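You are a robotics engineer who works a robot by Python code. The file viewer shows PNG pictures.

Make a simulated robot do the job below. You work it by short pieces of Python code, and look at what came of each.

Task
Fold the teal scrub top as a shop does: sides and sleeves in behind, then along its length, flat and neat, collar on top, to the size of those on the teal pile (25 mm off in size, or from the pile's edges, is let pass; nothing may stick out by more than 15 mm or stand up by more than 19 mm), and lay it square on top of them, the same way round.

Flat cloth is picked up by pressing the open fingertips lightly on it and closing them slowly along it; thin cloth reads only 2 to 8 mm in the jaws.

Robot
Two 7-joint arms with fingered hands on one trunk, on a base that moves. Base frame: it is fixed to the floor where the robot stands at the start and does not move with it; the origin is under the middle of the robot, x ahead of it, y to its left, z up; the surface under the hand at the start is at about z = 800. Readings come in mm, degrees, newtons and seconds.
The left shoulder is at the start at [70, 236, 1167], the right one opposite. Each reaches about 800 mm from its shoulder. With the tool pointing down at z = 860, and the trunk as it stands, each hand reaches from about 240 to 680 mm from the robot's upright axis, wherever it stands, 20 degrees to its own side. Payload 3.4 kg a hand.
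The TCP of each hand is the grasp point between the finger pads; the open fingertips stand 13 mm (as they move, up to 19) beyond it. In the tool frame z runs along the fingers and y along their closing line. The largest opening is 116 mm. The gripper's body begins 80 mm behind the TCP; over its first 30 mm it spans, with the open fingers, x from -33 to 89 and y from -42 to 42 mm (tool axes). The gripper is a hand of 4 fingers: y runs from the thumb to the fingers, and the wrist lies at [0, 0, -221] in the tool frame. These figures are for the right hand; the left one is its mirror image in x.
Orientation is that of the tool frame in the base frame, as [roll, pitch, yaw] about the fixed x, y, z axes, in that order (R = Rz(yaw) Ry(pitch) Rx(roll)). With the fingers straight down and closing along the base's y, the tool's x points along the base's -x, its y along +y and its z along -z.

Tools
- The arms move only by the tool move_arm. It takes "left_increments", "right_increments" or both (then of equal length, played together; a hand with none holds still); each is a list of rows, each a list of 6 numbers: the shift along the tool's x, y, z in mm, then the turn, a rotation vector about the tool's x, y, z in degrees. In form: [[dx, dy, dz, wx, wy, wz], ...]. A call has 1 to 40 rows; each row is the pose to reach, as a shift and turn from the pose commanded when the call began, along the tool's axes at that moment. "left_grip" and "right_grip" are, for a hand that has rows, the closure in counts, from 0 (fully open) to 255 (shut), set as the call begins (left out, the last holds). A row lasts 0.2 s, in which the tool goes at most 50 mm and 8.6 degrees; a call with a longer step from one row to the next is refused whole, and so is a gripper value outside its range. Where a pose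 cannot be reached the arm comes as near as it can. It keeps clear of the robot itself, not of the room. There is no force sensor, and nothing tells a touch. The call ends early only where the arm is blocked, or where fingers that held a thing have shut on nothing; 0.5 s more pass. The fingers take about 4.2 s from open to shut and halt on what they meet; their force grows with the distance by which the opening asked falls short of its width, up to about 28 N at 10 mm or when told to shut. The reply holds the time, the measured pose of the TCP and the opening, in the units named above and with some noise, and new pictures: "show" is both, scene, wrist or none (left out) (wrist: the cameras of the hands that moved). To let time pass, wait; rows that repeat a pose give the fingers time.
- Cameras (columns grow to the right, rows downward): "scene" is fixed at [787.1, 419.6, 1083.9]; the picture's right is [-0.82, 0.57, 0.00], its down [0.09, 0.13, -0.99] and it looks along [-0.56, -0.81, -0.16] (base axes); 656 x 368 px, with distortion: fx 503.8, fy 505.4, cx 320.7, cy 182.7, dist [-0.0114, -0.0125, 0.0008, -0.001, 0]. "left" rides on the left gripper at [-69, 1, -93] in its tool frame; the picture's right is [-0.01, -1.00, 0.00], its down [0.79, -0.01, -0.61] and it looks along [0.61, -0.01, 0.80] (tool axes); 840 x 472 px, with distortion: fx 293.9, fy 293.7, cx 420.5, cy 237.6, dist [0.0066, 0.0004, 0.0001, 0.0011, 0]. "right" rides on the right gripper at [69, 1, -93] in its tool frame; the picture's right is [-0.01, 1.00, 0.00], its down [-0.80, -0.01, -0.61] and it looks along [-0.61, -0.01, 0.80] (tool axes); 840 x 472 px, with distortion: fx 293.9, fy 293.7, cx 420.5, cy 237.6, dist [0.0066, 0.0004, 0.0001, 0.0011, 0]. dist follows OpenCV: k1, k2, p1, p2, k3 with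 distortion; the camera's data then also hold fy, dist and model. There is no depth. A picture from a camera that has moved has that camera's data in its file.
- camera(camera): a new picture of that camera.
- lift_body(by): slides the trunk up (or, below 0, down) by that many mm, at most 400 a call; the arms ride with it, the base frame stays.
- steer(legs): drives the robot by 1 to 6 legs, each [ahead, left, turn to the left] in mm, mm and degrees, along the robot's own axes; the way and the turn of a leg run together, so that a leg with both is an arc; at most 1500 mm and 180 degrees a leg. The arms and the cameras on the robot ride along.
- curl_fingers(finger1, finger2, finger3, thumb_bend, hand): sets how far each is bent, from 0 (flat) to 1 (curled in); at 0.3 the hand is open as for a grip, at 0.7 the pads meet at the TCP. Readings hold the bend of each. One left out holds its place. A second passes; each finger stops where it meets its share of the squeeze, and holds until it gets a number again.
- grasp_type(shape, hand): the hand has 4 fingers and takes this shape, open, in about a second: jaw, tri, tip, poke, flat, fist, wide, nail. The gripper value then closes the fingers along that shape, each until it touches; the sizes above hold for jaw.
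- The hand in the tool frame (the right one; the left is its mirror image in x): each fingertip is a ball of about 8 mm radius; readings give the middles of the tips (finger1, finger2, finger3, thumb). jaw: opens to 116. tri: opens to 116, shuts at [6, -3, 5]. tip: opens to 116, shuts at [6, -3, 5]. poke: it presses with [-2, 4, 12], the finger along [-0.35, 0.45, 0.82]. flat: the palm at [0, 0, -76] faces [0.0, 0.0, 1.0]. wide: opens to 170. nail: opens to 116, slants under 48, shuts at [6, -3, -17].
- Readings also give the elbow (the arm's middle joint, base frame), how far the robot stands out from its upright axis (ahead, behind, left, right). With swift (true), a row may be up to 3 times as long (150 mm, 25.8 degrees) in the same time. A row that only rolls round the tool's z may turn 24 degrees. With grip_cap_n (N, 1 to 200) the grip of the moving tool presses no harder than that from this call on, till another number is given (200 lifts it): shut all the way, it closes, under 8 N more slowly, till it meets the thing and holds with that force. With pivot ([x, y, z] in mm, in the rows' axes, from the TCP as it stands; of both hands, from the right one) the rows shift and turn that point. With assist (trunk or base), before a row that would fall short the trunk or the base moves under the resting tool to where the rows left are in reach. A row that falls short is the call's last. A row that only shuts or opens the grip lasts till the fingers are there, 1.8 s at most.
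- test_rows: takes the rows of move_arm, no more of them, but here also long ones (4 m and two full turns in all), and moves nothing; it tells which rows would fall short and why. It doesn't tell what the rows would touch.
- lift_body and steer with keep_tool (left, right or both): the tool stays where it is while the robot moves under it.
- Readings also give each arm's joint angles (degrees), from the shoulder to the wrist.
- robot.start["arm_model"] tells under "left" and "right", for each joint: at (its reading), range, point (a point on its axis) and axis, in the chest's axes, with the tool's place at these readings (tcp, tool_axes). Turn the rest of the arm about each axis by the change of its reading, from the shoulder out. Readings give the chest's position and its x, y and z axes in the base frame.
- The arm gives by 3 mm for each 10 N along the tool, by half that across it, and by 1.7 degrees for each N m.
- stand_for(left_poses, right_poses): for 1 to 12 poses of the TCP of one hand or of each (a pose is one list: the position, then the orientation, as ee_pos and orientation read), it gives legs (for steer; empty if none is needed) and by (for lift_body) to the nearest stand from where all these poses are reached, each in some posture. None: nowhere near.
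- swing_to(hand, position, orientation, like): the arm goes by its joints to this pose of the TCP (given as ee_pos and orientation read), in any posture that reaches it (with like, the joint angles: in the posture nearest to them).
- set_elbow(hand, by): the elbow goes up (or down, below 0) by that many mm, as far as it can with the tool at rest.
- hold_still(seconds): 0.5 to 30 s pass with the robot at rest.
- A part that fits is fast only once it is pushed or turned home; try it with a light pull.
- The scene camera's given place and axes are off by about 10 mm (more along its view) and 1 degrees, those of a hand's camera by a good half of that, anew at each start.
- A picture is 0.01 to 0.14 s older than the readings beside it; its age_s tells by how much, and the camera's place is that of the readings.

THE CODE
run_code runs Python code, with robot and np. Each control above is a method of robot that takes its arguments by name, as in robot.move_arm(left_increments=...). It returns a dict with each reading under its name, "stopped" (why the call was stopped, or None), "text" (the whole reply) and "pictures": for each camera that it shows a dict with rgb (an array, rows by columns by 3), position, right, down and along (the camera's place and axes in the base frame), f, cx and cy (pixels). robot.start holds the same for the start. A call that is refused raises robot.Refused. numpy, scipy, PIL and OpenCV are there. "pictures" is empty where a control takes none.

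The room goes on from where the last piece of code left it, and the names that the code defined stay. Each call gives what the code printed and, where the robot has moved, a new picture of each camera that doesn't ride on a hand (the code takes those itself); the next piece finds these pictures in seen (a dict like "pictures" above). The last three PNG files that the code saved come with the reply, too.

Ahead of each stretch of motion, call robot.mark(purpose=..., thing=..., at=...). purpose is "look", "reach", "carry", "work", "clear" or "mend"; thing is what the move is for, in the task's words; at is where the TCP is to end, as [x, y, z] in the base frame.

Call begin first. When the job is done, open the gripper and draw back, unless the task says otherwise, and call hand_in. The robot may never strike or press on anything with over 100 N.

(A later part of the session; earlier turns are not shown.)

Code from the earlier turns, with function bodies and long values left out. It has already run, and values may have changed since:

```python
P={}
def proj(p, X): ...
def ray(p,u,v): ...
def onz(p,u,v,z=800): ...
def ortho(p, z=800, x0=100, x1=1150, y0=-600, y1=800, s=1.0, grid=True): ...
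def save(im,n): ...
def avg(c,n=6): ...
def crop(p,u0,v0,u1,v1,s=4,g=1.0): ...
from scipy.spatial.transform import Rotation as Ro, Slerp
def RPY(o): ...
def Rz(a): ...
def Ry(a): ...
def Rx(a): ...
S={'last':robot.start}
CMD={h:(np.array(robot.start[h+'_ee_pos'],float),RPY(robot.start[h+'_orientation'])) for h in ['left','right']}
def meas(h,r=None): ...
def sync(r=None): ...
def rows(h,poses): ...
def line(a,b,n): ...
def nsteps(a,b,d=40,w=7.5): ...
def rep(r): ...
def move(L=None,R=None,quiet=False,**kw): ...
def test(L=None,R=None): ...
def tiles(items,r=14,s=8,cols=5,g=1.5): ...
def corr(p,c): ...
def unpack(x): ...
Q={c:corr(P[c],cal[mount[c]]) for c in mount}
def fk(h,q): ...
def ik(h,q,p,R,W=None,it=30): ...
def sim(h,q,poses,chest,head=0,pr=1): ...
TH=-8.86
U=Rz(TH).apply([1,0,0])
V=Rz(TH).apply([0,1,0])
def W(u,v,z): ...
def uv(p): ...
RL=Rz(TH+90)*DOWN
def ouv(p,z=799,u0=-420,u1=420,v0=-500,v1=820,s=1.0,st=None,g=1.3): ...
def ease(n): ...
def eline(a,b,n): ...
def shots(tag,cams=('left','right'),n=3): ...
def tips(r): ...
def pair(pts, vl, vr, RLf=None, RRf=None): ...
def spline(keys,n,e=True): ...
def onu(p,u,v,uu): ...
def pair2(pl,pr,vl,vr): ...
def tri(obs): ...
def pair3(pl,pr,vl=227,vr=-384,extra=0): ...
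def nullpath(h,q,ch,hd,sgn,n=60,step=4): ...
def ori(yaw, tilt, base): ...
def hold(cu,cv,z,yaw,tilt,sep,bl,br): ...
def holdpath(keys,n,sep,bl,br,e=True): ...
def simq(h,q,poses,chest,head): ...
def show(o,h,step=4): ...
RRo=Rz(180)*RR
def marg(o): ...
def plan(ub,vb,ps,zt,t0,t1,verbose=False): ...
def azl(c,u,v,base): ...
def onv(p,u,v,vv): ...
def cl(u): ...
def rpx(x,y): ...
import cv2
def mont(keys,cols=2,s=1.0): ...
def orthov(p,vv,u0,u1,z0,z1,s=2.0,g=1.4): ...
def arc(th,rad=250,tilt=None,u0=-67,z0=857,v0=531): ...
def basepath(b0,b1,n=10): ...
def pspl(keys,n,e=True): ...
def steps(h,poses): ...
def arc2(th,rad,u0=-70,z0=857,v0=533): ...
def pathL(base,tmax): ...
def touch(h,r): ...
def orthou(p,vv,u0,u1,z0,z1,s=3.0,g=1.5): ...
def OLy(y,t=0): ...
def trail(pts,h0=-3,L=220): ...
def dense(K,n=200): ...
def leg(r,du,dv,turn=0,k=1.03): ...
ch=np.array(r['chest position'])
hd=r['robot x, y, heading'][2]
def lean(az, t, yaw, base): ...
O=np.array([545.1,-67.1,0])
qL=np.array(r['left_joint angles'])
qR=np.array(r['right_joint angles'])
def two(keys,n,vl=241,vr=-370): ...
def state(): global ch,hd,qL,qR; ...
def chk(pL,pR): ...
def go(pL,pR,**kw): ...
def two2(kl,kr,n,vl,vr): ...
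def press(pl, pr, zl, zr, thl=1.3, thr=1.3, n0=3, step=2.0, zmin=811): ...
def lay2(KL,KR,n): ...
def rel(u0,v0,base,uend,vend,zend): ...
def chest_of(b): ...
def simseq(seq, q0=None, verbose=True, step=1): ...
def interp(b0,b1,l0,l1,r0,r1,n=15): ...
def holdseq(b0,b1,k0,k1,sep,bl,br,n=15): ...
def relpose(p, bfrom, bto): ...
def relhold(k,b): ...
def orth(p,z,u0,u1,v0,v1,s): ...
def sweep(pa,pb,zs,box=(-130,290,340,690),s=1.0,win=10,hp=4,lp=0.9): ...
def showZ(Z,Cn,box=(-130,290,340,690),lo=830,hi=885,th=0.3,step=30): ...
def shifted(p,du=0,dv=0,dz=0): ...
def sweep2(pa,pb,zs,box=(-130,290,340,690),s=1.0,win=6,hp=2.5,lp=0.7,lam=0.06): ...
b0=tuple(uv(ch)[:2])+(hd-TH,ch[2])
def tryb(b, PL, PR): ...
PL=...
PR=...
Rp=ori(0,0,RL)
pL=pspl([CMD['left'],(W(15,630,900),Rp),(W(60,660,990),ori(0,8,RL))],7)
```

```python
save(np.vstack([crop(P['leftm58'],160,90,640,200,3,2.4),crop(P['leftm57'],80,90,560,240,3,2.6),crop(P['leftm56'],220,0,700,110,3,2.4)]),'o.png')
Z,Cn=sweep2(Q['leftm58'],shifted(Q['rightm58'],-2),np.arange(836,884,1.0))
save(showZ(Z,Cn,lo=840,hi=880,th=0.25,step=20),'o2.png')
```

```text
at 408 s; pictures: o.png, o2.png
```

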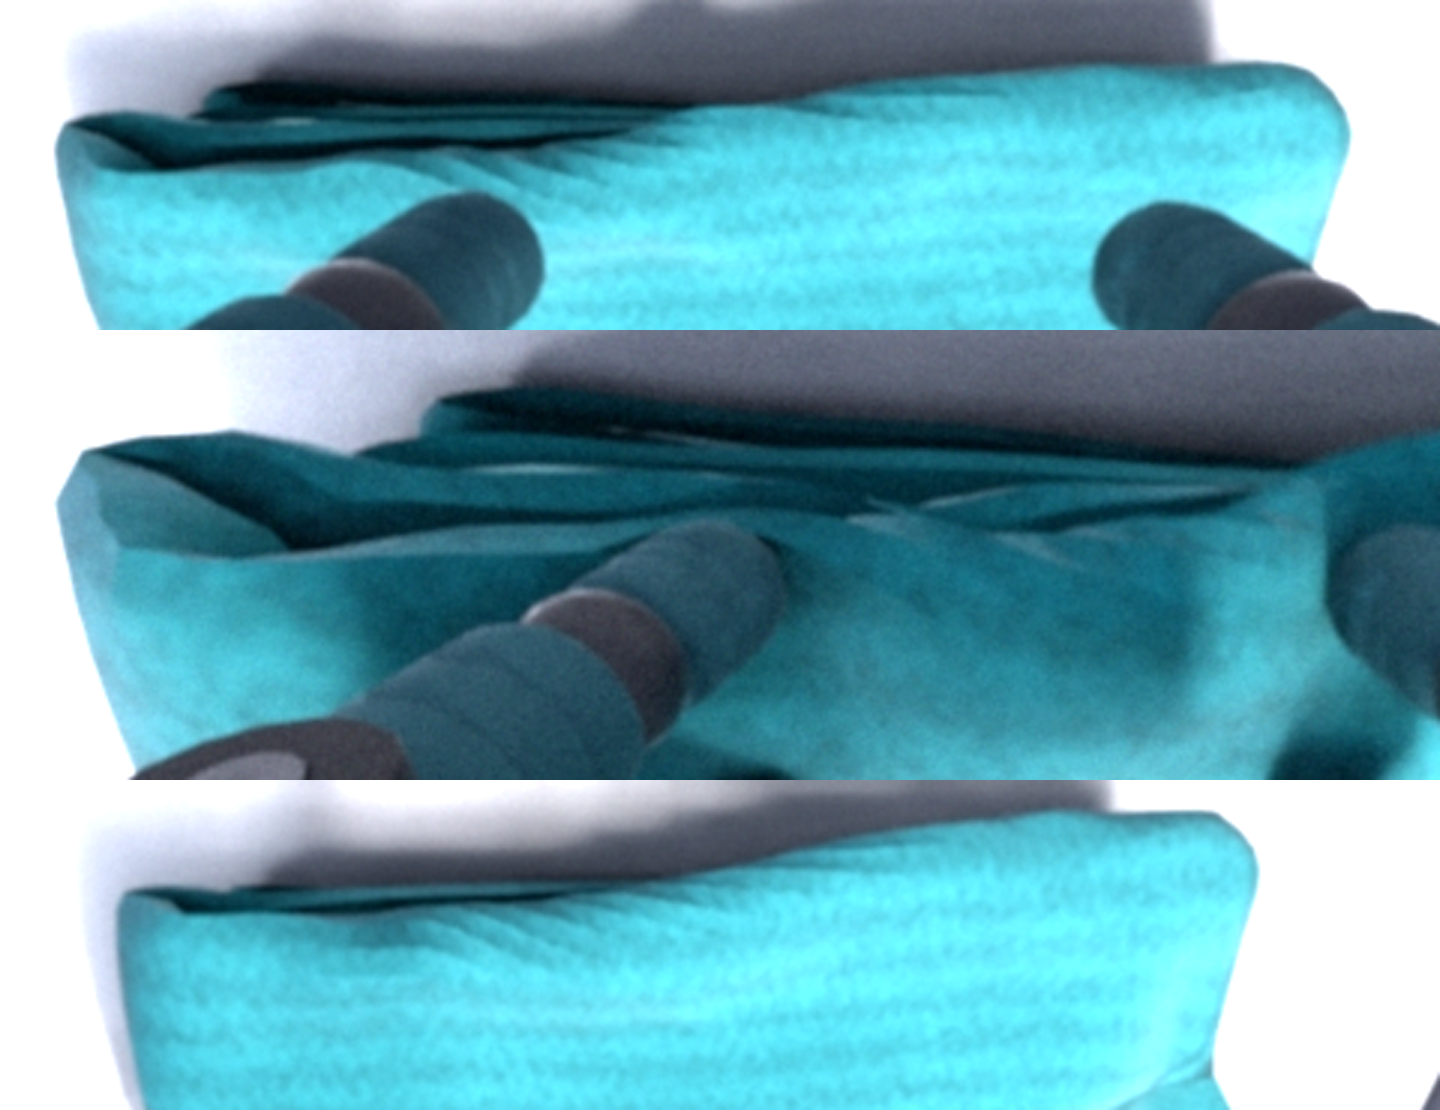

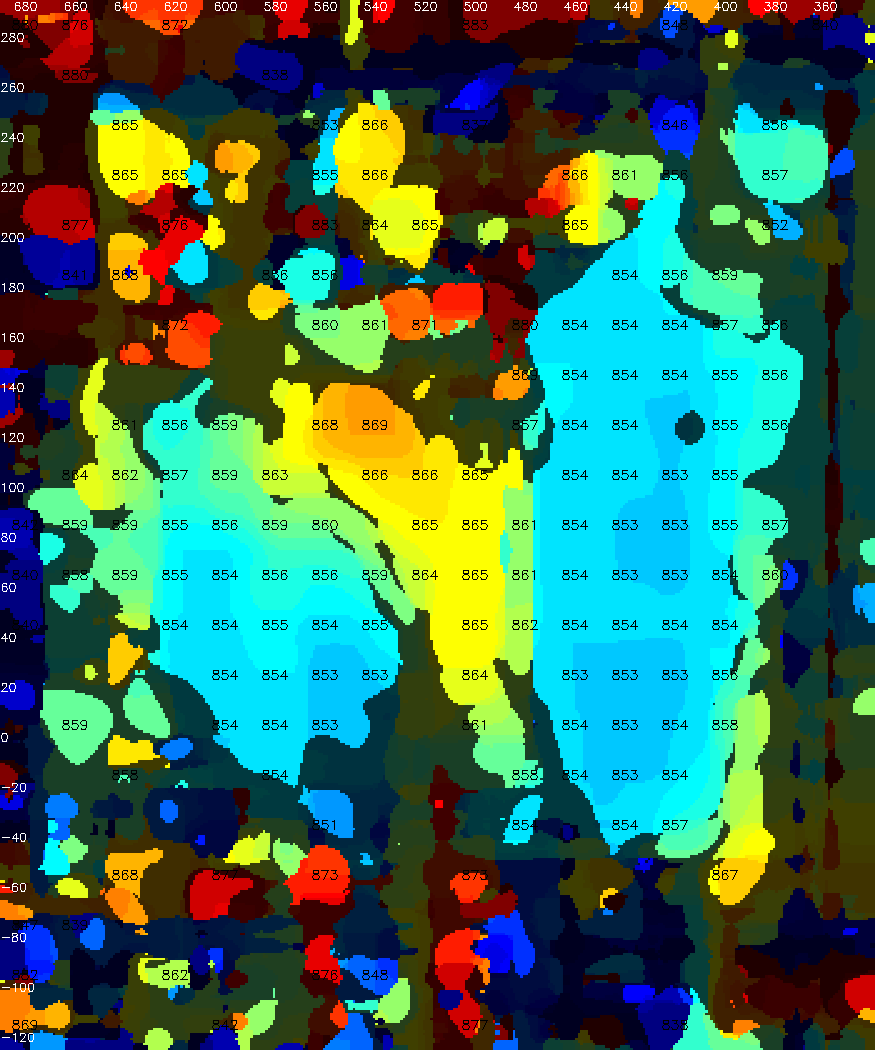

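```python
QR=shifted(Q['rightm58'],-2)
for obs in ([(Q['leftm58'],190,146),(QR,508,295)],[(Q['leftm58'],190,146),(QR,508,295),(Q['leftm57'],120,161.7)],[(Q['leftm56'],266,42),(QR,510,294)]):
    X,e=tri(obs); print(uv(X).round(1),e)
# left edge by two outlines: tangent circle in each u-slice
def sil(p,u,vs,z):
    X=O+u*U+vs[:,None]*V+np.array([0,0,z]); a,b=proj(p,X)
    im=np.asarray(p['rgb'],np.float32); c=cv2.remap(im,a.astype(np.float32)[None],b.astype(np.float32)[None],cv2.INTER_LINEAR)[0]
    return c
def edge(p,u,v0,v1,z=853):
    vs=np.linspace(v0,v1,int(abs(v1-v0)*2)+1); c=sil(p,u,vs,z); t=(c[:,1]-c[:,0])/(c[:,1]+c[:,0]+8)
    k=np.where(t>0.17)[0]
    return vs[k[0]] if len(k) else np.nan
for u in range(-100,240,15):
    print(u,'left edge: L56',edge(Q['leftm56'],u,678,600),'L58',edge(Q['leftm58'],u,700,600),'R',edge(QR,u,700,600),'| right edge: R',edge(QR,u,340,420),'L56',edge(Q['leftm56'],u,340,420),'L58',edge(Q['leftm58'],u,330,420))
print(uv(Q['leftm58']['position']))
```

```text
[-78.8 658.9 869. ] [array([0.4, 0. ]), array([0.1, 0.1])]
[-78.4 659.5 866.6] [array([ 2.6, -2.1]), array([-0.4, -1. ]), array([-13.1,   3.3])]
[-84.6 658.5 867.9] [array([ 4.9, -0.1]), array([2.5, 0.8])]
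-100 left edge: L56 648.0 L58 635.5 R 620.5 | right edge: R 387.0 L56 375.0 L58 367.0
-85 left edge: L56 661.5 L58 664.5 R 670.0 | right edge: R 384.5 L56 374.0 L58 364.0
-70 left edge: L56 660.0 L58 665.0 R 673.0 | right edge: R 383.0 L56 374.0 L58 366.5
-55 left edge: L56 661.0 L58 670.0 R 667.5 | right edge: R 380.5 L56 376.0 L58 369.0
-40 left edge: L56 660.0 L58 671.5 R 662.5 | right edge: R 379.0 L56 375.5 L58 369.5
-25 left edge: L56 660.0 L58 670.0 R 660.0 | right edge: R 379.0 L56 374.5 L58 369.5
-10 left edge: L56 659.5 L58 668.5 R 661.0 | right edge: R 377.0 L56 375.0 L58 369.5
5 left edge: L56 659.5 L58 668.0 R 663.0 | right edge: R 375.0 L56 375.0 L58 370.0
20 left edge: L56 659.0 L58 667.0 R 663.5 | right edge: R 373.0 L56 375.0 L58 370.5
35 left edge: L56 658.5 L58 665.0 R 663.5 | right edge: R 371.5 L56 374.5 L58 370.5
50 left edge: L56 659.0 L58 664.0 R 661.0 | right edge: R 369.5 L56 374.5 L58 371.5
65 left edge: L56 660.5 L58 664.0 R 667.5 | right edge: R 368.0 L56 375.0 L58 373.0
80 left edge: L56 663.0 L58 665.5 R 670.5 | right edge: R 366.0 L56 375.5 L58 375.0
95 left edge: L56 665.0 L58 668.0 R 671.0 | right edge: R 364.5 L56 374.5 L58 375.0
110 left edge: L56 666.5 L58 668.5 R 673.0 | right edge: R 363.5 L56 373.0 L58 374.0
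125 left edge: L56 667.5 L58 669.0 R 673.5 | right edge: R 361.5 L56 372.5 L58 372.5
140 left edge: L56 668.0 L58 669.5 R 673.0 | right edge: R 359.5 L56 372.0 L58 372.5
155 left edge: L56 669.5 L58 670.0 R 671.5 | right edge: R 358.0 L56 363.0 L58 372.0
170 left edge: L56 668.0 L58 669.0 R 678.0 | right edge: R 357.0 L56 340.0 L58 372.0
185 left edge: L56 667.0 L58 668.0 R 665.0 | right edge: R 360.5 L56 340.0 L58 373.0
200 left edge: L56 666.5 L58 668.0 R 649.5 | right edge: R 362.0 L56 340.0 L58 372.5
215 left edge: L56 663.0 L58 662.0 R 700.0 | right edge: R 369.0 L56 340.0 L58 370.5
230 left edge: L56 648.5 L58 627.0 R 700.0 | right edge: R 387.0 L56 344.5 L58 397.0
[  43.55886093  727.27270573 1073.25577863]
at 408 s; pictures: none, as the robot has not moved
```

```python
state(); b0=tuple(uv(ch)[:2])+(hd-TH,ch[2])
for b,t in [((-429,350,0,1337),12),((-429,330,-5,1337),12),((-429,310,-10,1337),12),((-429,330,-5,1337),8),((-429,300,-15,1337),8)]:
    PL=[(W(160,706,910),ori(0,t,RL)),(W(160,706,856),ori(0,t,RL)),(W(160,672,856),ori(0,t,RL)),(W(160,700,870),ori(0,t,RL)),(W(100,660,1040),ori(0,t,RL))]
    rr=relpose(CMD['right'],b0,b); print(b,t,uv(relpose(CMD['left'],b0,b)[0]).round(),uv(rr[0]).round())
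    tryb(b,PL,[rr]*5)
    pl=[relpose(p,b,b0) for p in PL]; print('   ',test(pl,None)['text'][:160].split('\n')[0])
```

```text
(-429, 350, 0, 1337) 12 [158. 597. 989.] [  30.  380. 1059.]
  l err 0 marg [102.  49. 105.  41.  27.  20. 146.] elb v 691 773 q [  37.   46.  -32.   96. -129.   95.   26.] elb [-221.  773. 1192.]
  r err 0 marg [ 96.  32.  64.  56. 100.  20.  88.] elb v 101 101 q [ 74.   9. -83.  88.  64. -95. -84.] elb [ -97.  101. 1266.]
    every row is in reach
(-429, 330, -5, 1337) 12 [178. 525. 989.] [  31.  319. 1059.]
  l err 0 marg [ 94.  54. 106.  44.  30.  25. 145.] elb v 669 775 q [  28.   57.  -25.  100. -123.   90.   27.] elb [-225.  775. 1211.]
  r err 0 marg [ 96.  32.  64.  56. 100.  20.  88.] elb v 53 53 q [ 74.   9. -83.  88.  64. -95. -84.] elb [-120.   53. 1266.]
    every row is in reach
(-429, 310, -10, 1337) 12 [192. 451. 989.] [  29.  259. 1059.]
  l err 0 marg [ 80.  56. 107.  41.  32.  27. 144.] elb v 631 776 q [  14.   71.  -16.  103. -113.   82.   28.] elb [-228.  776. 1252.]
  r err 0 marg [ 96.  32.  64.  56. 100.  20.  88.] elb v 7 7 q [ 74.   9. -83.  88.  64. -95. -84.] elb [-145.    7. 1266.]
    every row is in reach
(-429, 330, -5, 1337) 8 [178. 525. 989.] [  31.  319. 1059.]
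  l err 0 marg [ 98.  54. 106.  41.  31.  20. 147.] elb v 668 766 q [  32.   55.  -27.   96. -122.   95.   25.] elb [-212.  766. 1209.]
  r err 0 marg [ 96.  32.  64.  56. 100.  20.  88.] elb v 53 53 q [ 74.   9. -83.  88.  64. -95. -84.] elb [-120.   53. 1266.]
    every row is in reach
(-429, 300, -15, 1337) 8 [202. 386. 989.] [  22.  210. 1059.]
  l err 0 marg [ 58.  54. 107.  42.  33.  27. 144.] elb v 598 768 q [ -8.  93.  -8. 102. -95.  67.  28.] elb [-204.  768. 1341.]
  r err 0 marg [ 96.  32.  64.  56. 100.  20.  88.] elb v -26 -26 q [ 74.   9. -83.  88.  64. -95. -84.] elb [-172.  -26. 1266.]
    every row is in reach
at 408 s; pictures: scene
```

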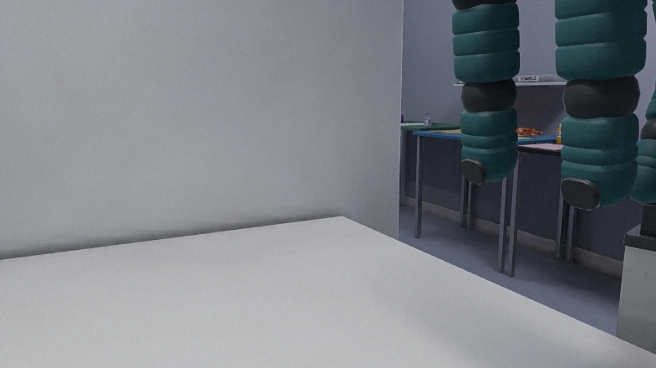

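```python
robot.mark(purpose='mend',thing='teal scrub top: nudge the left shoulder edge in to the pile\'s edge',at=W(160,680,856).tolist())
r=S['last']
bx=uv(np.array(list(r['robot x, y, heading'][:2])+[0])); hr=r['robot x, y, heading'][2]-TH
lg=leg(r,-431-bx[0],340-bx[1],0-hr,k=1.0); print(bx,hr,lg)
r=robot.steer(legs=[lg]); S['last']=r; sync(r)
print(r['stopped'],r['text'].split('time:')[0], uv(np.array(list(r['robot x, y, heading'][:2])+[0])),r['robot x, y, heading'][2]-TH, uv(CMD['left'][0]),uv(CMD['right'][0]))
Rp=ori(0,9,RL)
pL=pspl([CMD['left'],(W(160,700,930),Rp),(W(160,705,885),Rp),(W(160,705,857),Rp)],10)
pR=eline(CMD['right'],(W(135,400,1050),ori(0,15,RRo)),10)
r=go(pL,pR,left_grip=135,right_grip=0)
if r:
    print(tips(r) if False else '',r['left_fingertips'])
    shots('m59',['left','right'],n=5)
```

```text
[-432.60657598  250.25580996    0.        ] 16.759999999999998 [14.668534703758901, 88.55187644608776, -16.759999999999998]
None  [-437.53745697  344.21753841    0.        ] -0.2400000000000002 [158.39922392 588.82279666 989.4       ] [  28.61650284  371.5408938  1060.9       ]
  left [25.2, 3.4] err 0 marg [111.  48. 106.  33.  30.  27. 165.] elb v 679 718
  right [13.7, 2.4] err 0 marg [ 93.  19.  62.  55. 100.  21.  53.] elb v 96 152
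  every row is in reach

t 413.0 L [160.4 705.6 857.2] 54.1 R [ 135.1  400.3 1049.5] 114.4 elbows [-164.  683. 1181.] [ -99.  148. 1280.]
 [[-19.1, 35.3, 4.5], [18.9, 34.7, 4.0], [18.7, -35.4, 3.6], [-18.2, -34.7, 4.0]]
at 413 s; pictures: scene, hands.png
```

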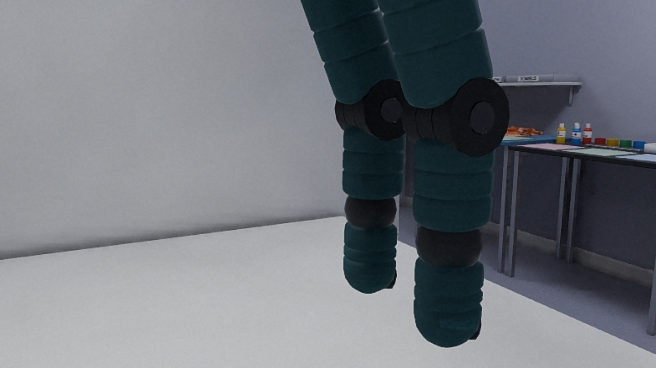

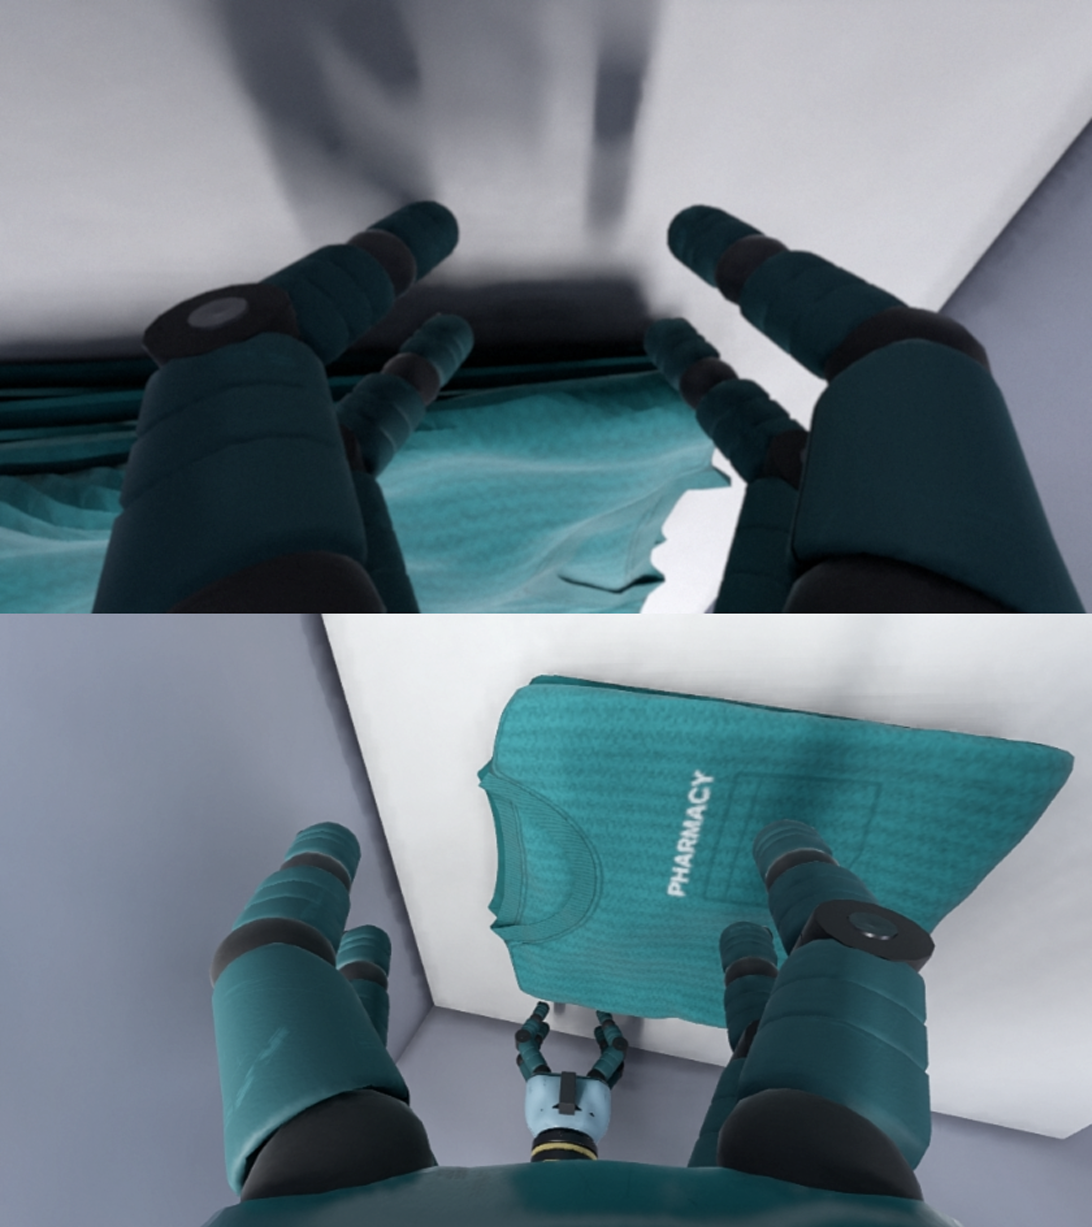

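```python
def orthv2(p,vv,u0,u1,z0,z1,s=4,g=2.5):
    us=np.arange(u0,u1,1/s); zs=np.arange(z1,z0,-1/s); UU,ZZ=np.meshgrid(us,zs)
    X=O+UU[...,None]*U+vv*V+ZZ[...,None]*np.array([0,0,1.]); a,b=proj(p,X)
    im=cv2.remap(np.asarray(p['rgb'],np.float32),a.astype(np.float32),b.astype(np.float32),cv2.INTER_CUBIC)
    im=(255*np.clip(im*g/255,0,1)**0.7).astype(np.uint8)
    for z in range(z0+10,z1,10):
        y=int((z1-z)*s); im[y,::8]=(255,255,0); cv2.putText(im,str(z),(2,y-2),0,0.4,(255,50,0),1)
    for u in range(int(np.ceil(u0/50))*50,u1,50):
        x=int((u-u0)*s); im[::8,x]=(255,255,0); cv2.putText(im,str(u),(x+2,12),0,0.4,(255,50,0),1)
    return im
save(np.vstack([orthv2(Q['leftm59'],666,-20,280,790,910),orthv2(Q['leftm59'],652,-20,280,790,910)]),'o.png')
save(ouv(Q['rightm59'],853,-130,290,330,720,2.4,g=1.5),'o2.png')
print(uv(Q['leftm59']['position']),uv(Q['rightm59']['position']))
```

```text
[142.71086865 770.06612119 940.50289686] [ 111.66171324  331.05586198 1144.32755519]
at 413 s; pictures: o.png, o2.png
```

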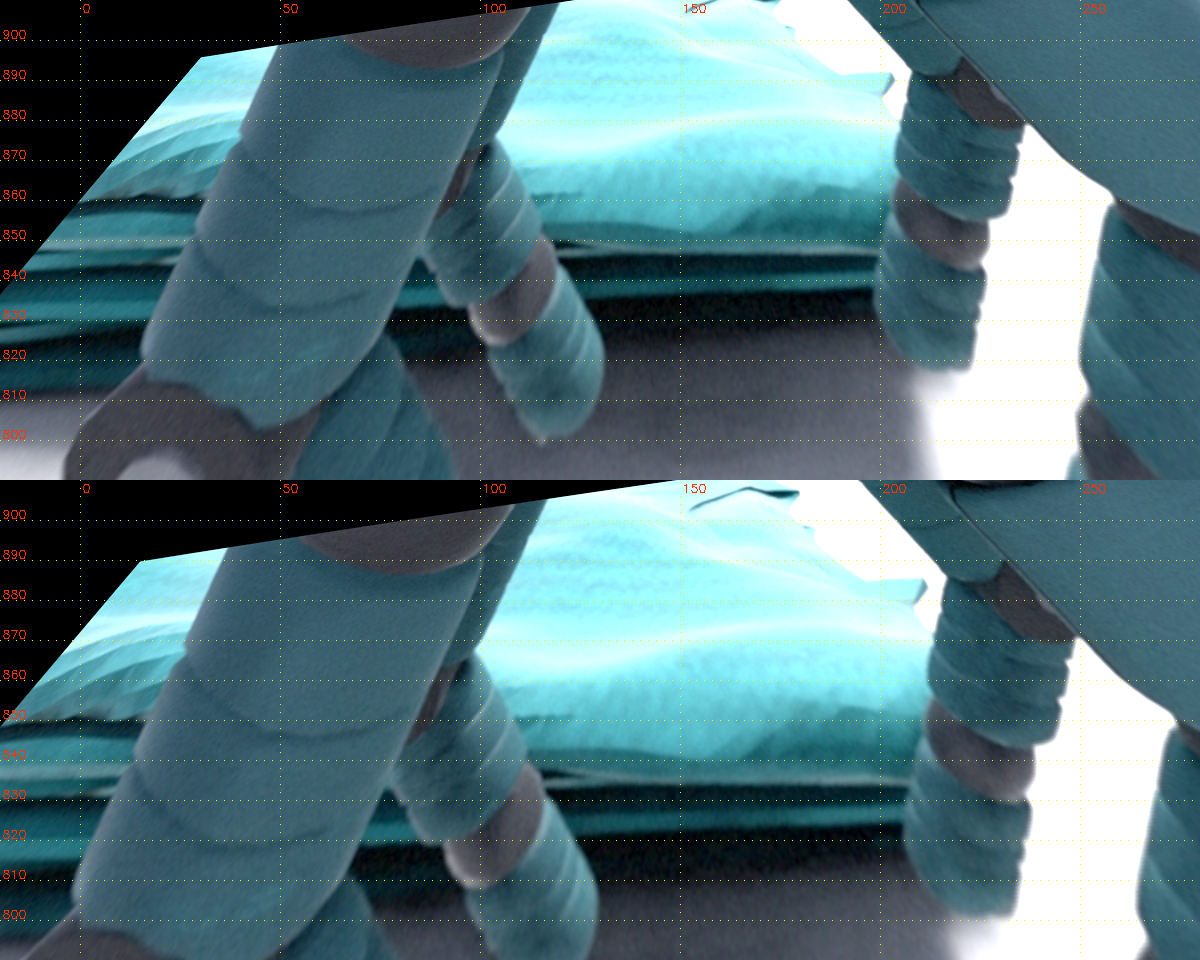

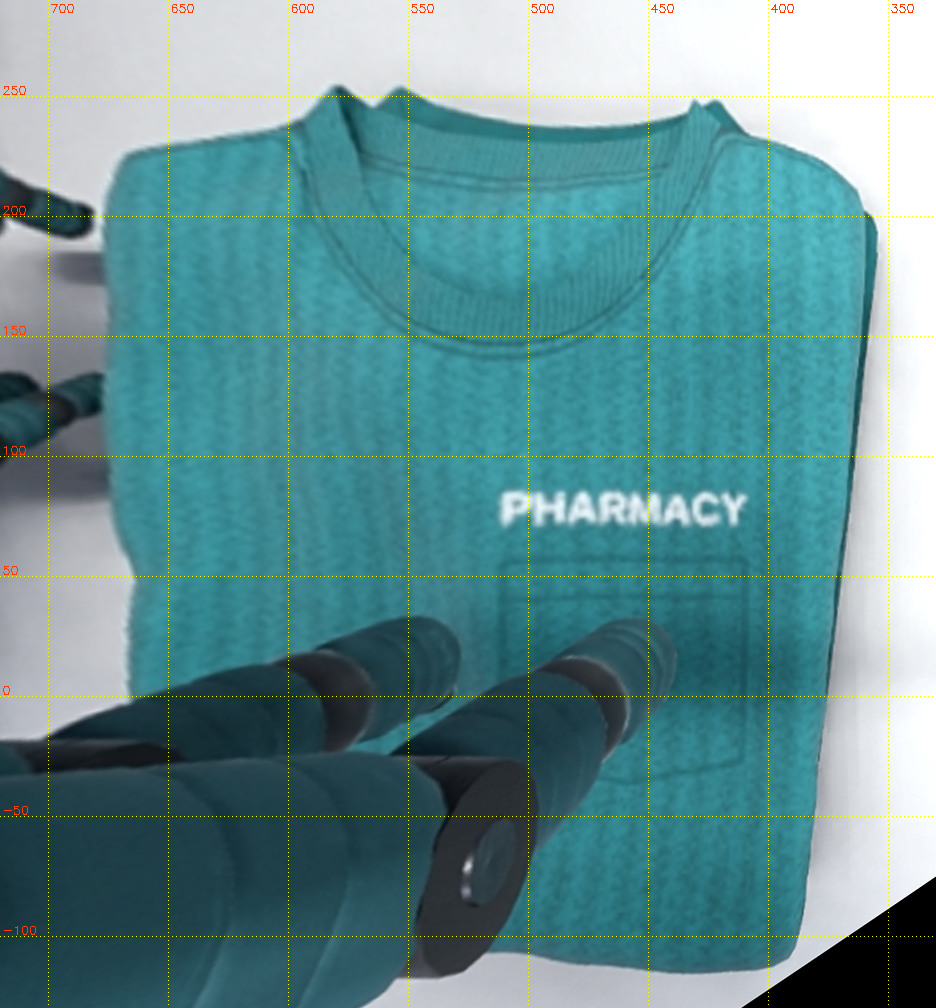

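```python
pL=eline(CMD['left'],(W(160,674,857),Rp),5)
if chk(pL,None):
    r=move(pL,None,quiet=True); print(uv(np.array(r['left_ee_pos'])))
    shots('m60',['left','right'],n=5)
    save(np.hstack([ouv(Q['rightm59'],853,-130,290,330,720,1.9,g=1.5),ouv(Q['rightm60'],853,-130,290,330,720,1.9,g=1.5)]),'o2.png')
```

```text
left [7.7, 0.0] err 0 marg [112.  48. 105.  35.  30.  49. 167.] elb v 678 682
  every row is in reach

[160.31069697 675.24846571 857.2       ]
at 415 s; pictures: scene, hands.png, o2.png
```

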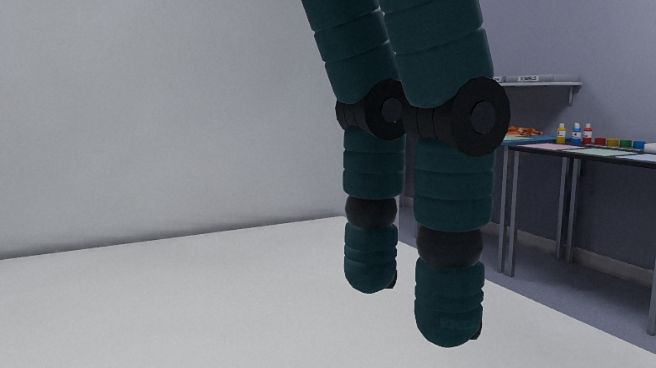

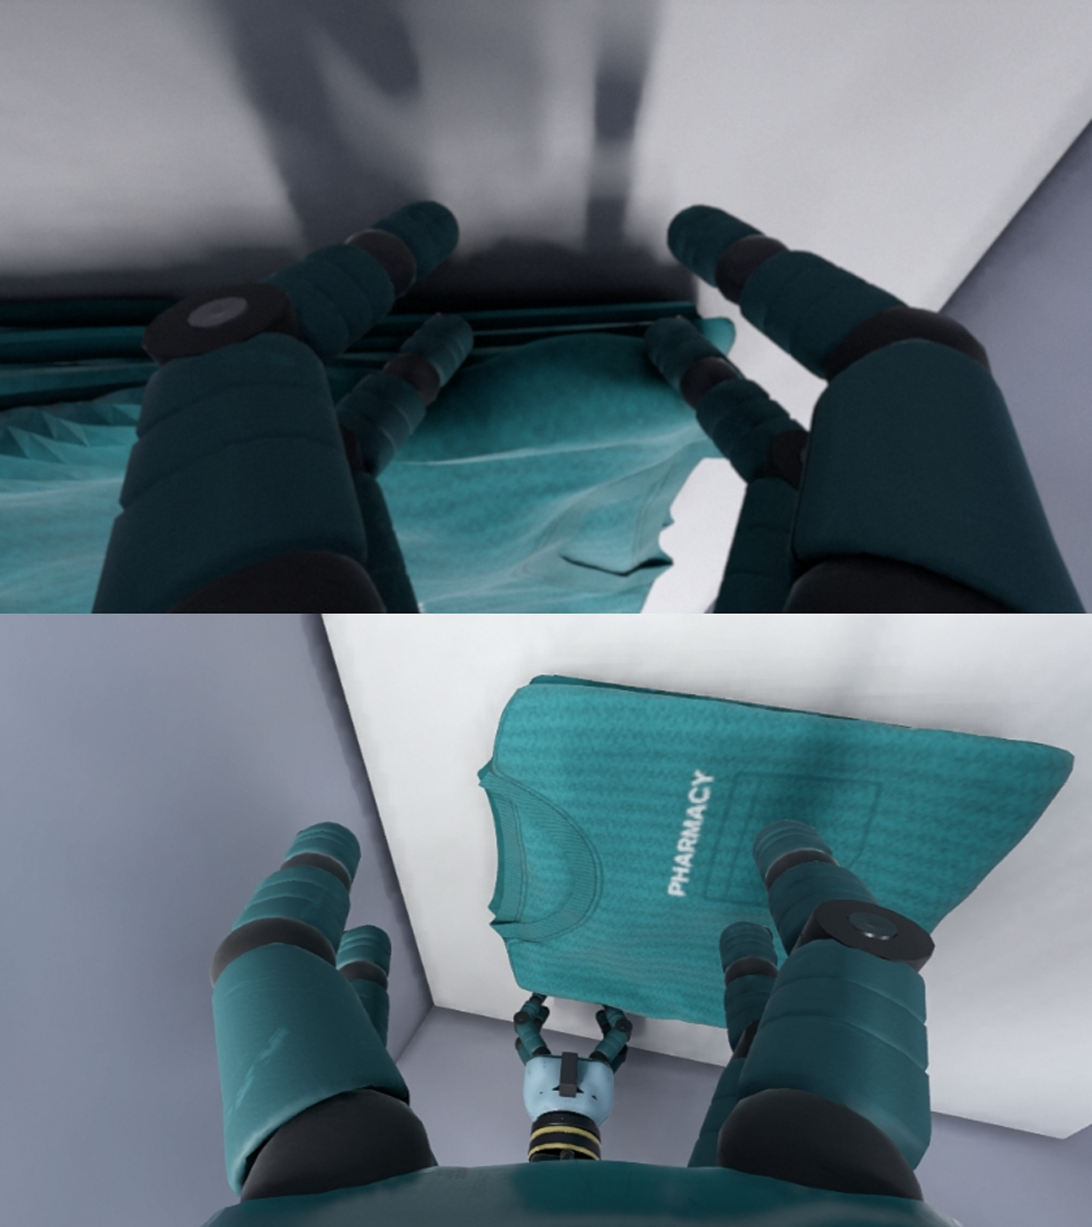

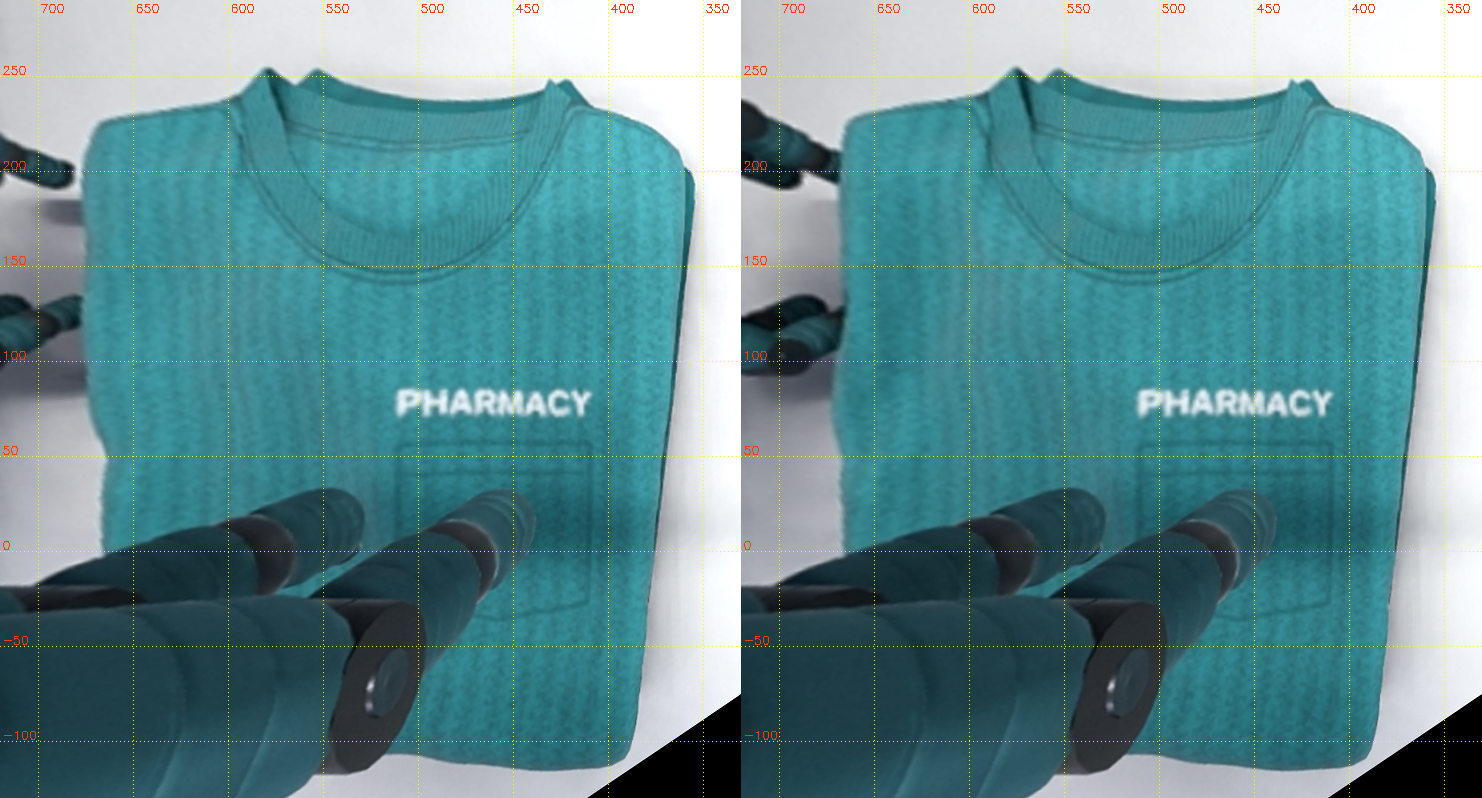

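```python
r=robot.hold_still(seconds=6); S['last']=r
shots('m61',['left','right'],n=5)
save(np.vstack([crop(P['leftm60'],280,220,600,400,4,2.2),crop(P['leftm61'],280,220,600,400,4,2.2)]),'o.png')
for t in ('m59','m60','m61'):
    print(t,[float(edge(Q['right'+t],u,700,600)) for u in (60,80,100,150,165,180,215)])
save(np.zeros((8,8,3),np.uint8),'hands.png')
```

```text
m59 [666.5, 672.5, 674.5, 674.0, 673.0, 676.5, 671.5]
m60 [669.0, 671.5, 696.5, 666.5, 666.0, 667.0, 700.0]
m61 [669.0, 671.5, 697.5, 666.5, 666.5, 667.0, 700.0]
at 421 s; pictures: scene, o.png, hands.png
```

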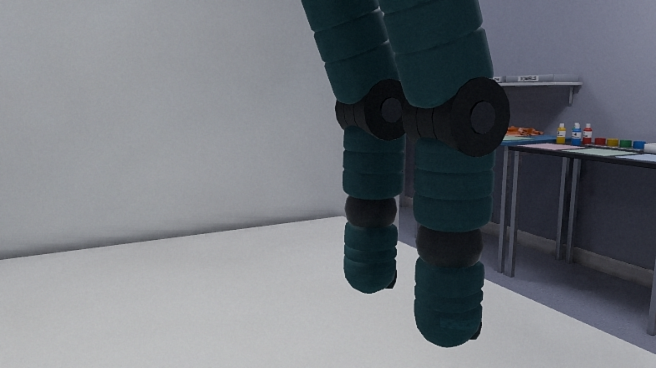

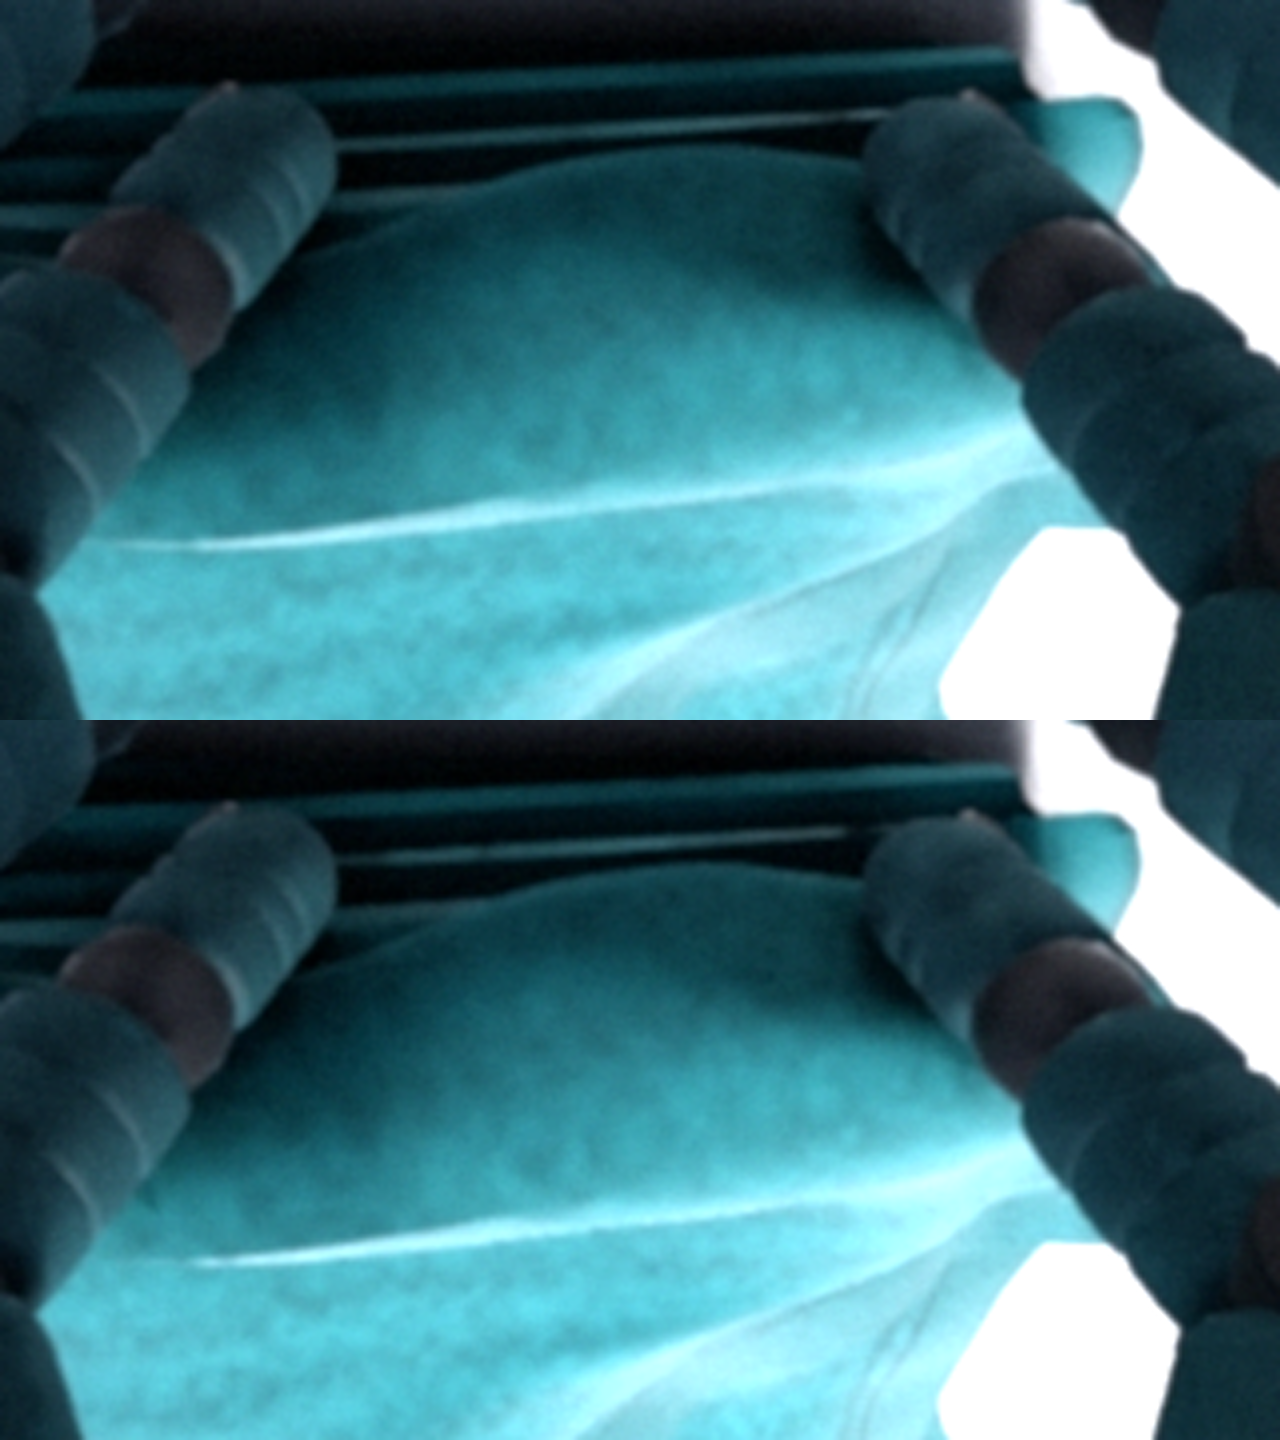

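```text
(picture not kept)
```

```python
pL=pspl([CMD['left'],(W(160,698,859),Rp),(W(160,690,900),Rp),(W(160,620,985),Rp)],8)
if chk(pL,None):
    r=move(pL,None,quiet=True); print(uv(np.array(r['left_ee_pos'])),uv(np.array(r['left_elbow'])))
    shots('m62',['left','right'],n=6)
    print(uv(Q['leftm62']['position']))
    for t in ('m59','m62'): print(t,[float(edge(Q['right'+t],u,700,600)) for u in (60,80,100,125,150,165,180,200,215)])
    for t in ('m56','m58','m62'): print('L',t,[float(edge(Q['left'+t],u,680,600,856)) for u in (60,80,100,125,150,165,180,200,215)])
    save(np.hstack([ouv(Q['leftm62'],855,-130,290,330,720,1.9,g=1.5),ouv(Q['rightm62'],855,-130,290,330,720,1.9,g=1.5)]),'o2.png')
```

```text
left [30.0, 0.0] err 0 marg [111.  49. 105.  36.  30.  28. 151.] elb v 682 714
  every row is in reach

[159.79681014 620.11140085 985.8       ] [-170.75517692  705.21506617 1189.        ]
[ 142.19157753  684.47125864 1069.49935332]
m59 [666.5, 672.5, 674.5, 694.0, 674.0, 673.0, 676.5, 700.0, 671.5]
m62 [669.0, 674.5, 673.5, 671.5, 670.0, 669.5, 672.0, 671.5, 670.0]
L m56 [660.0, 663.5, 666.0, 668.0, 669.0, 669.0, 667.0, 666.5, 662.0]
L m58 [665.0, 666.5, 669.0, 669.5, 671.0, 670.0, 669.0, 668.5, 661.5]
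L m62 [663.0, 664.0, 665.0, 662.5, 666.0, 666.0, 665.5, 664.0, 659.5]
at 423 s; pictures: scene, hands.png, o2.png
```

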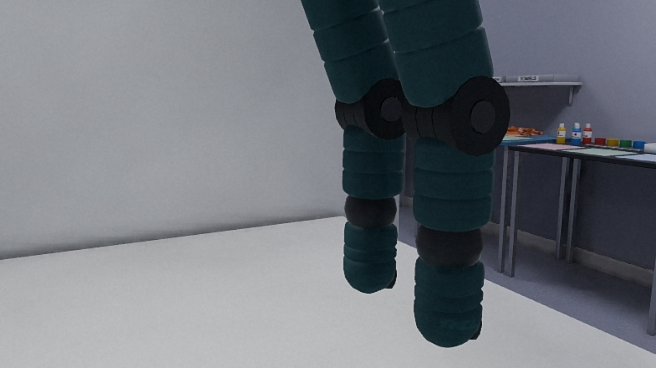

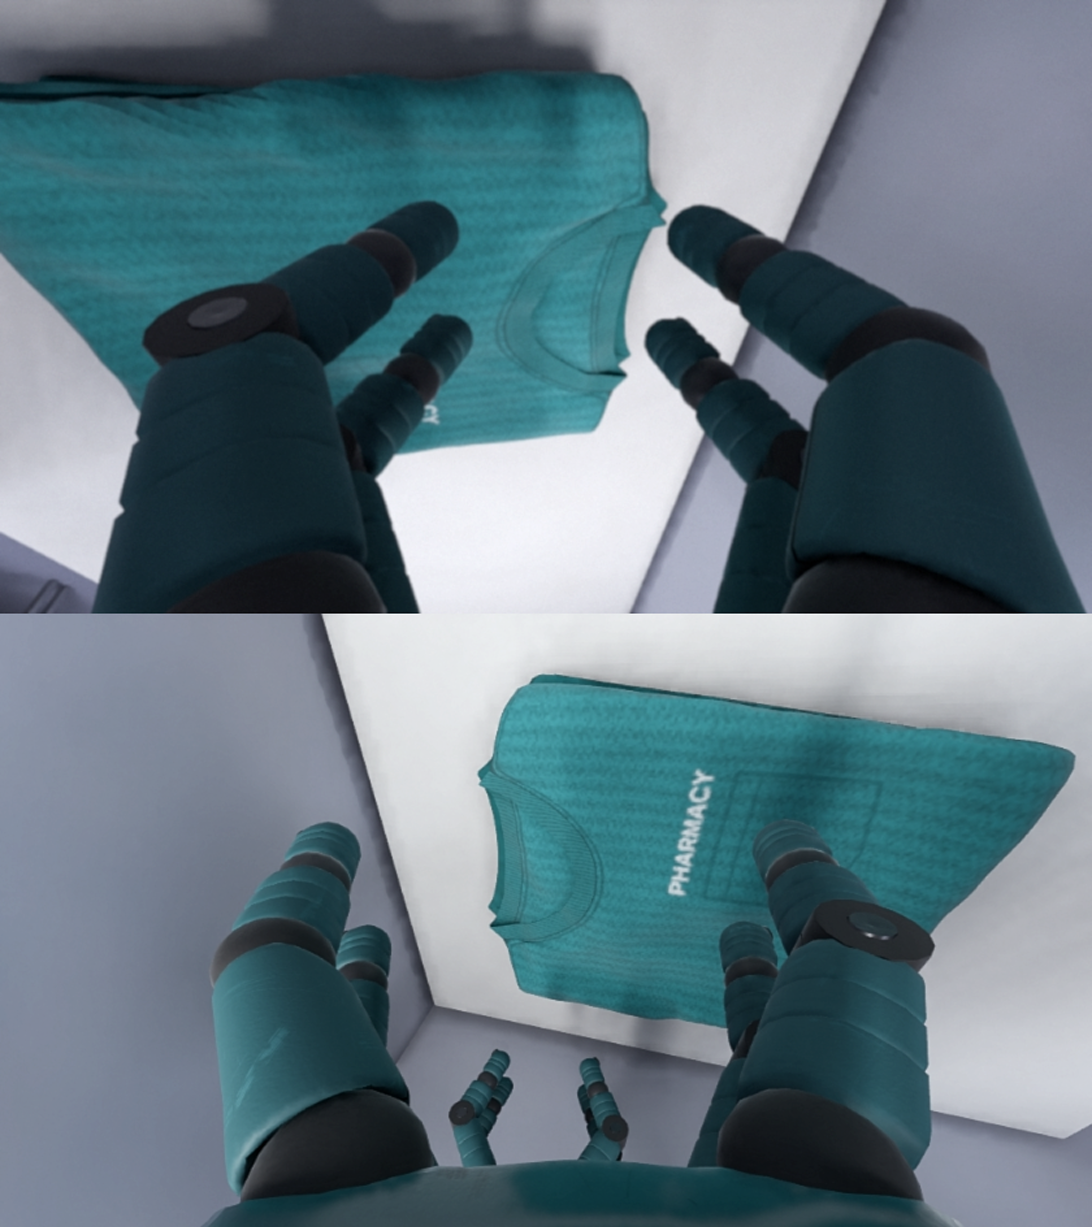

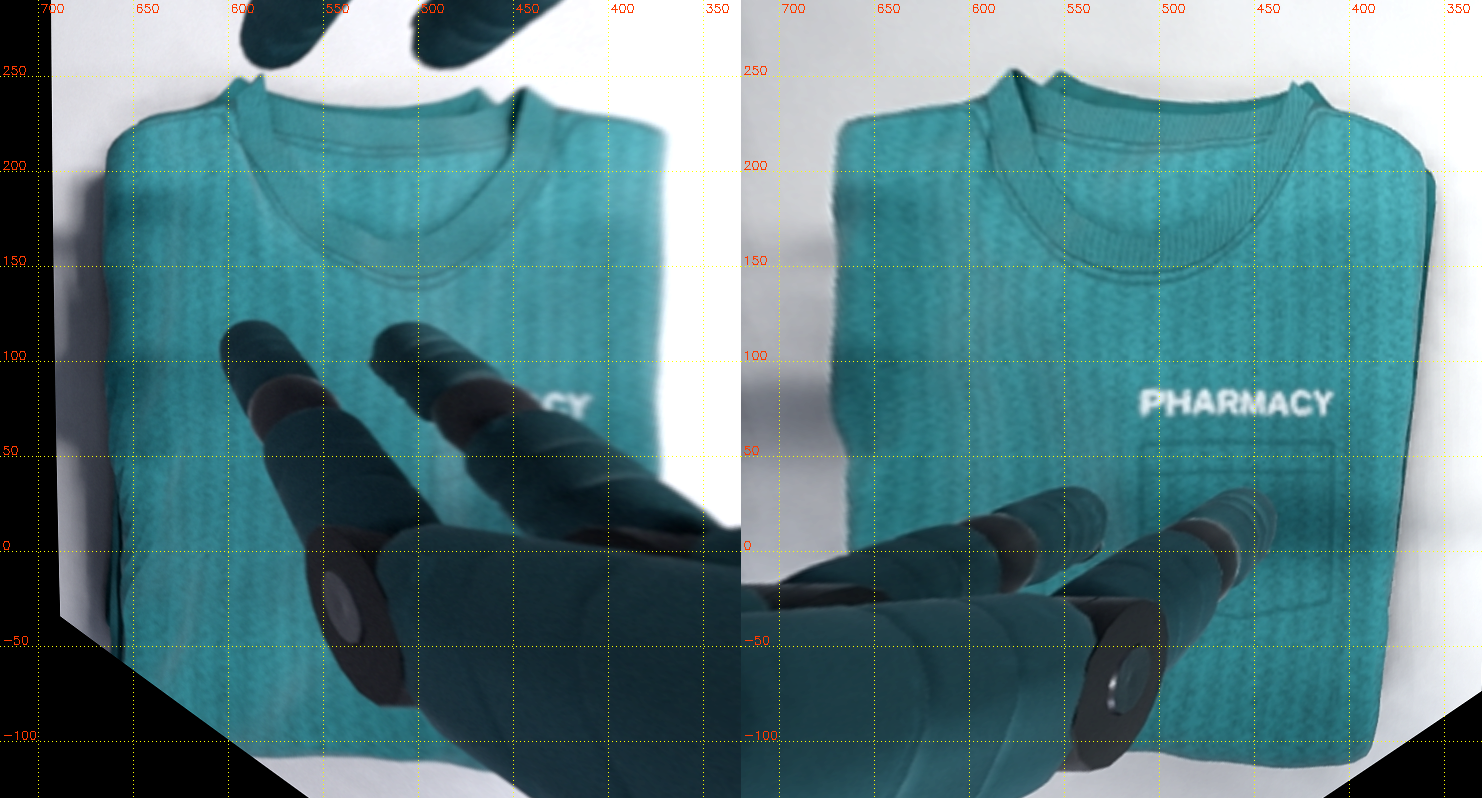

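```python
state(); b0=tuple(uv(ch)[:2])+(hd-TH,ch[2]); print(b0,qL,qR)
def leanv(lam,R): return Ro.from_rotvec(U*np.radians(-lam))*R   # fingers toward -v by lam
Rq=leanv(6,ori(-90,0,RL)); print(uv(Rq.apply([0,0,1])+O)-uv(O))
for dz in (-110,-150):
    b=b0[:3]+(b0[3]+dz,)
    seq=interp(b0,b,CMD['left'],CMD['left'],CMD['right'],CMD['right'],5)
    a=CMD['left']
    for l in [(W(160,653,900),Rq),(W(160,653,861),Rq),(W(160,622,863),Rq),(W(160,640,900),Rq),(W(150,620,990),ori(0,9,RL))]:
        seq+=interp(b,b,a,l,CMD['right'],CMD['right'],8); a=l
    print(dz); simseq(seq)
```

```text
(np.float64(-429.50708612605075), np.float64(343.34395723167927), -0.2400000000000002, np.float64(1337.7)) [  47.3   31.6  -40.5   70.8 -134.7   88.4   20.7] [  77.1   -3.2  -84.3   58.1   62.2  -81.2 -117.9]
[ 4.78173998e-14 -1.04528463e-01 -9.94521895e-01]
-110
  l err 0 marg [110.  52.  96.  46.  30.  12.  91.] elb v 692 728 q [  55.   35.  -37.   80. -129.  103.   24.] elb [-156.  722. 1113.]
  r err 0 marg [83. 20. 64. 57. 96. 23. 52.] elb v 148 150 q [  87.   -3.  -78.   59.   68.  -92. -120.] elb [ -92.  150. 1221.]
-150
  l err 0 marg [107.  54.  97.  52.  31.   7.  93.] elb v 702 728 q [  59.   35.  -37.   80. -128.  108.   24.] elb [-146.  720. 1089.]
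  r err 0 marg [79. 19. 64. 55. 94. 20. 51.] elb v 148 155 q [  91.   -4.  -76.   57.   70.  -95. -121.] elb [ -93.  155. 1201.]
at 423 s; pictures: none, as the robot has not moved
```

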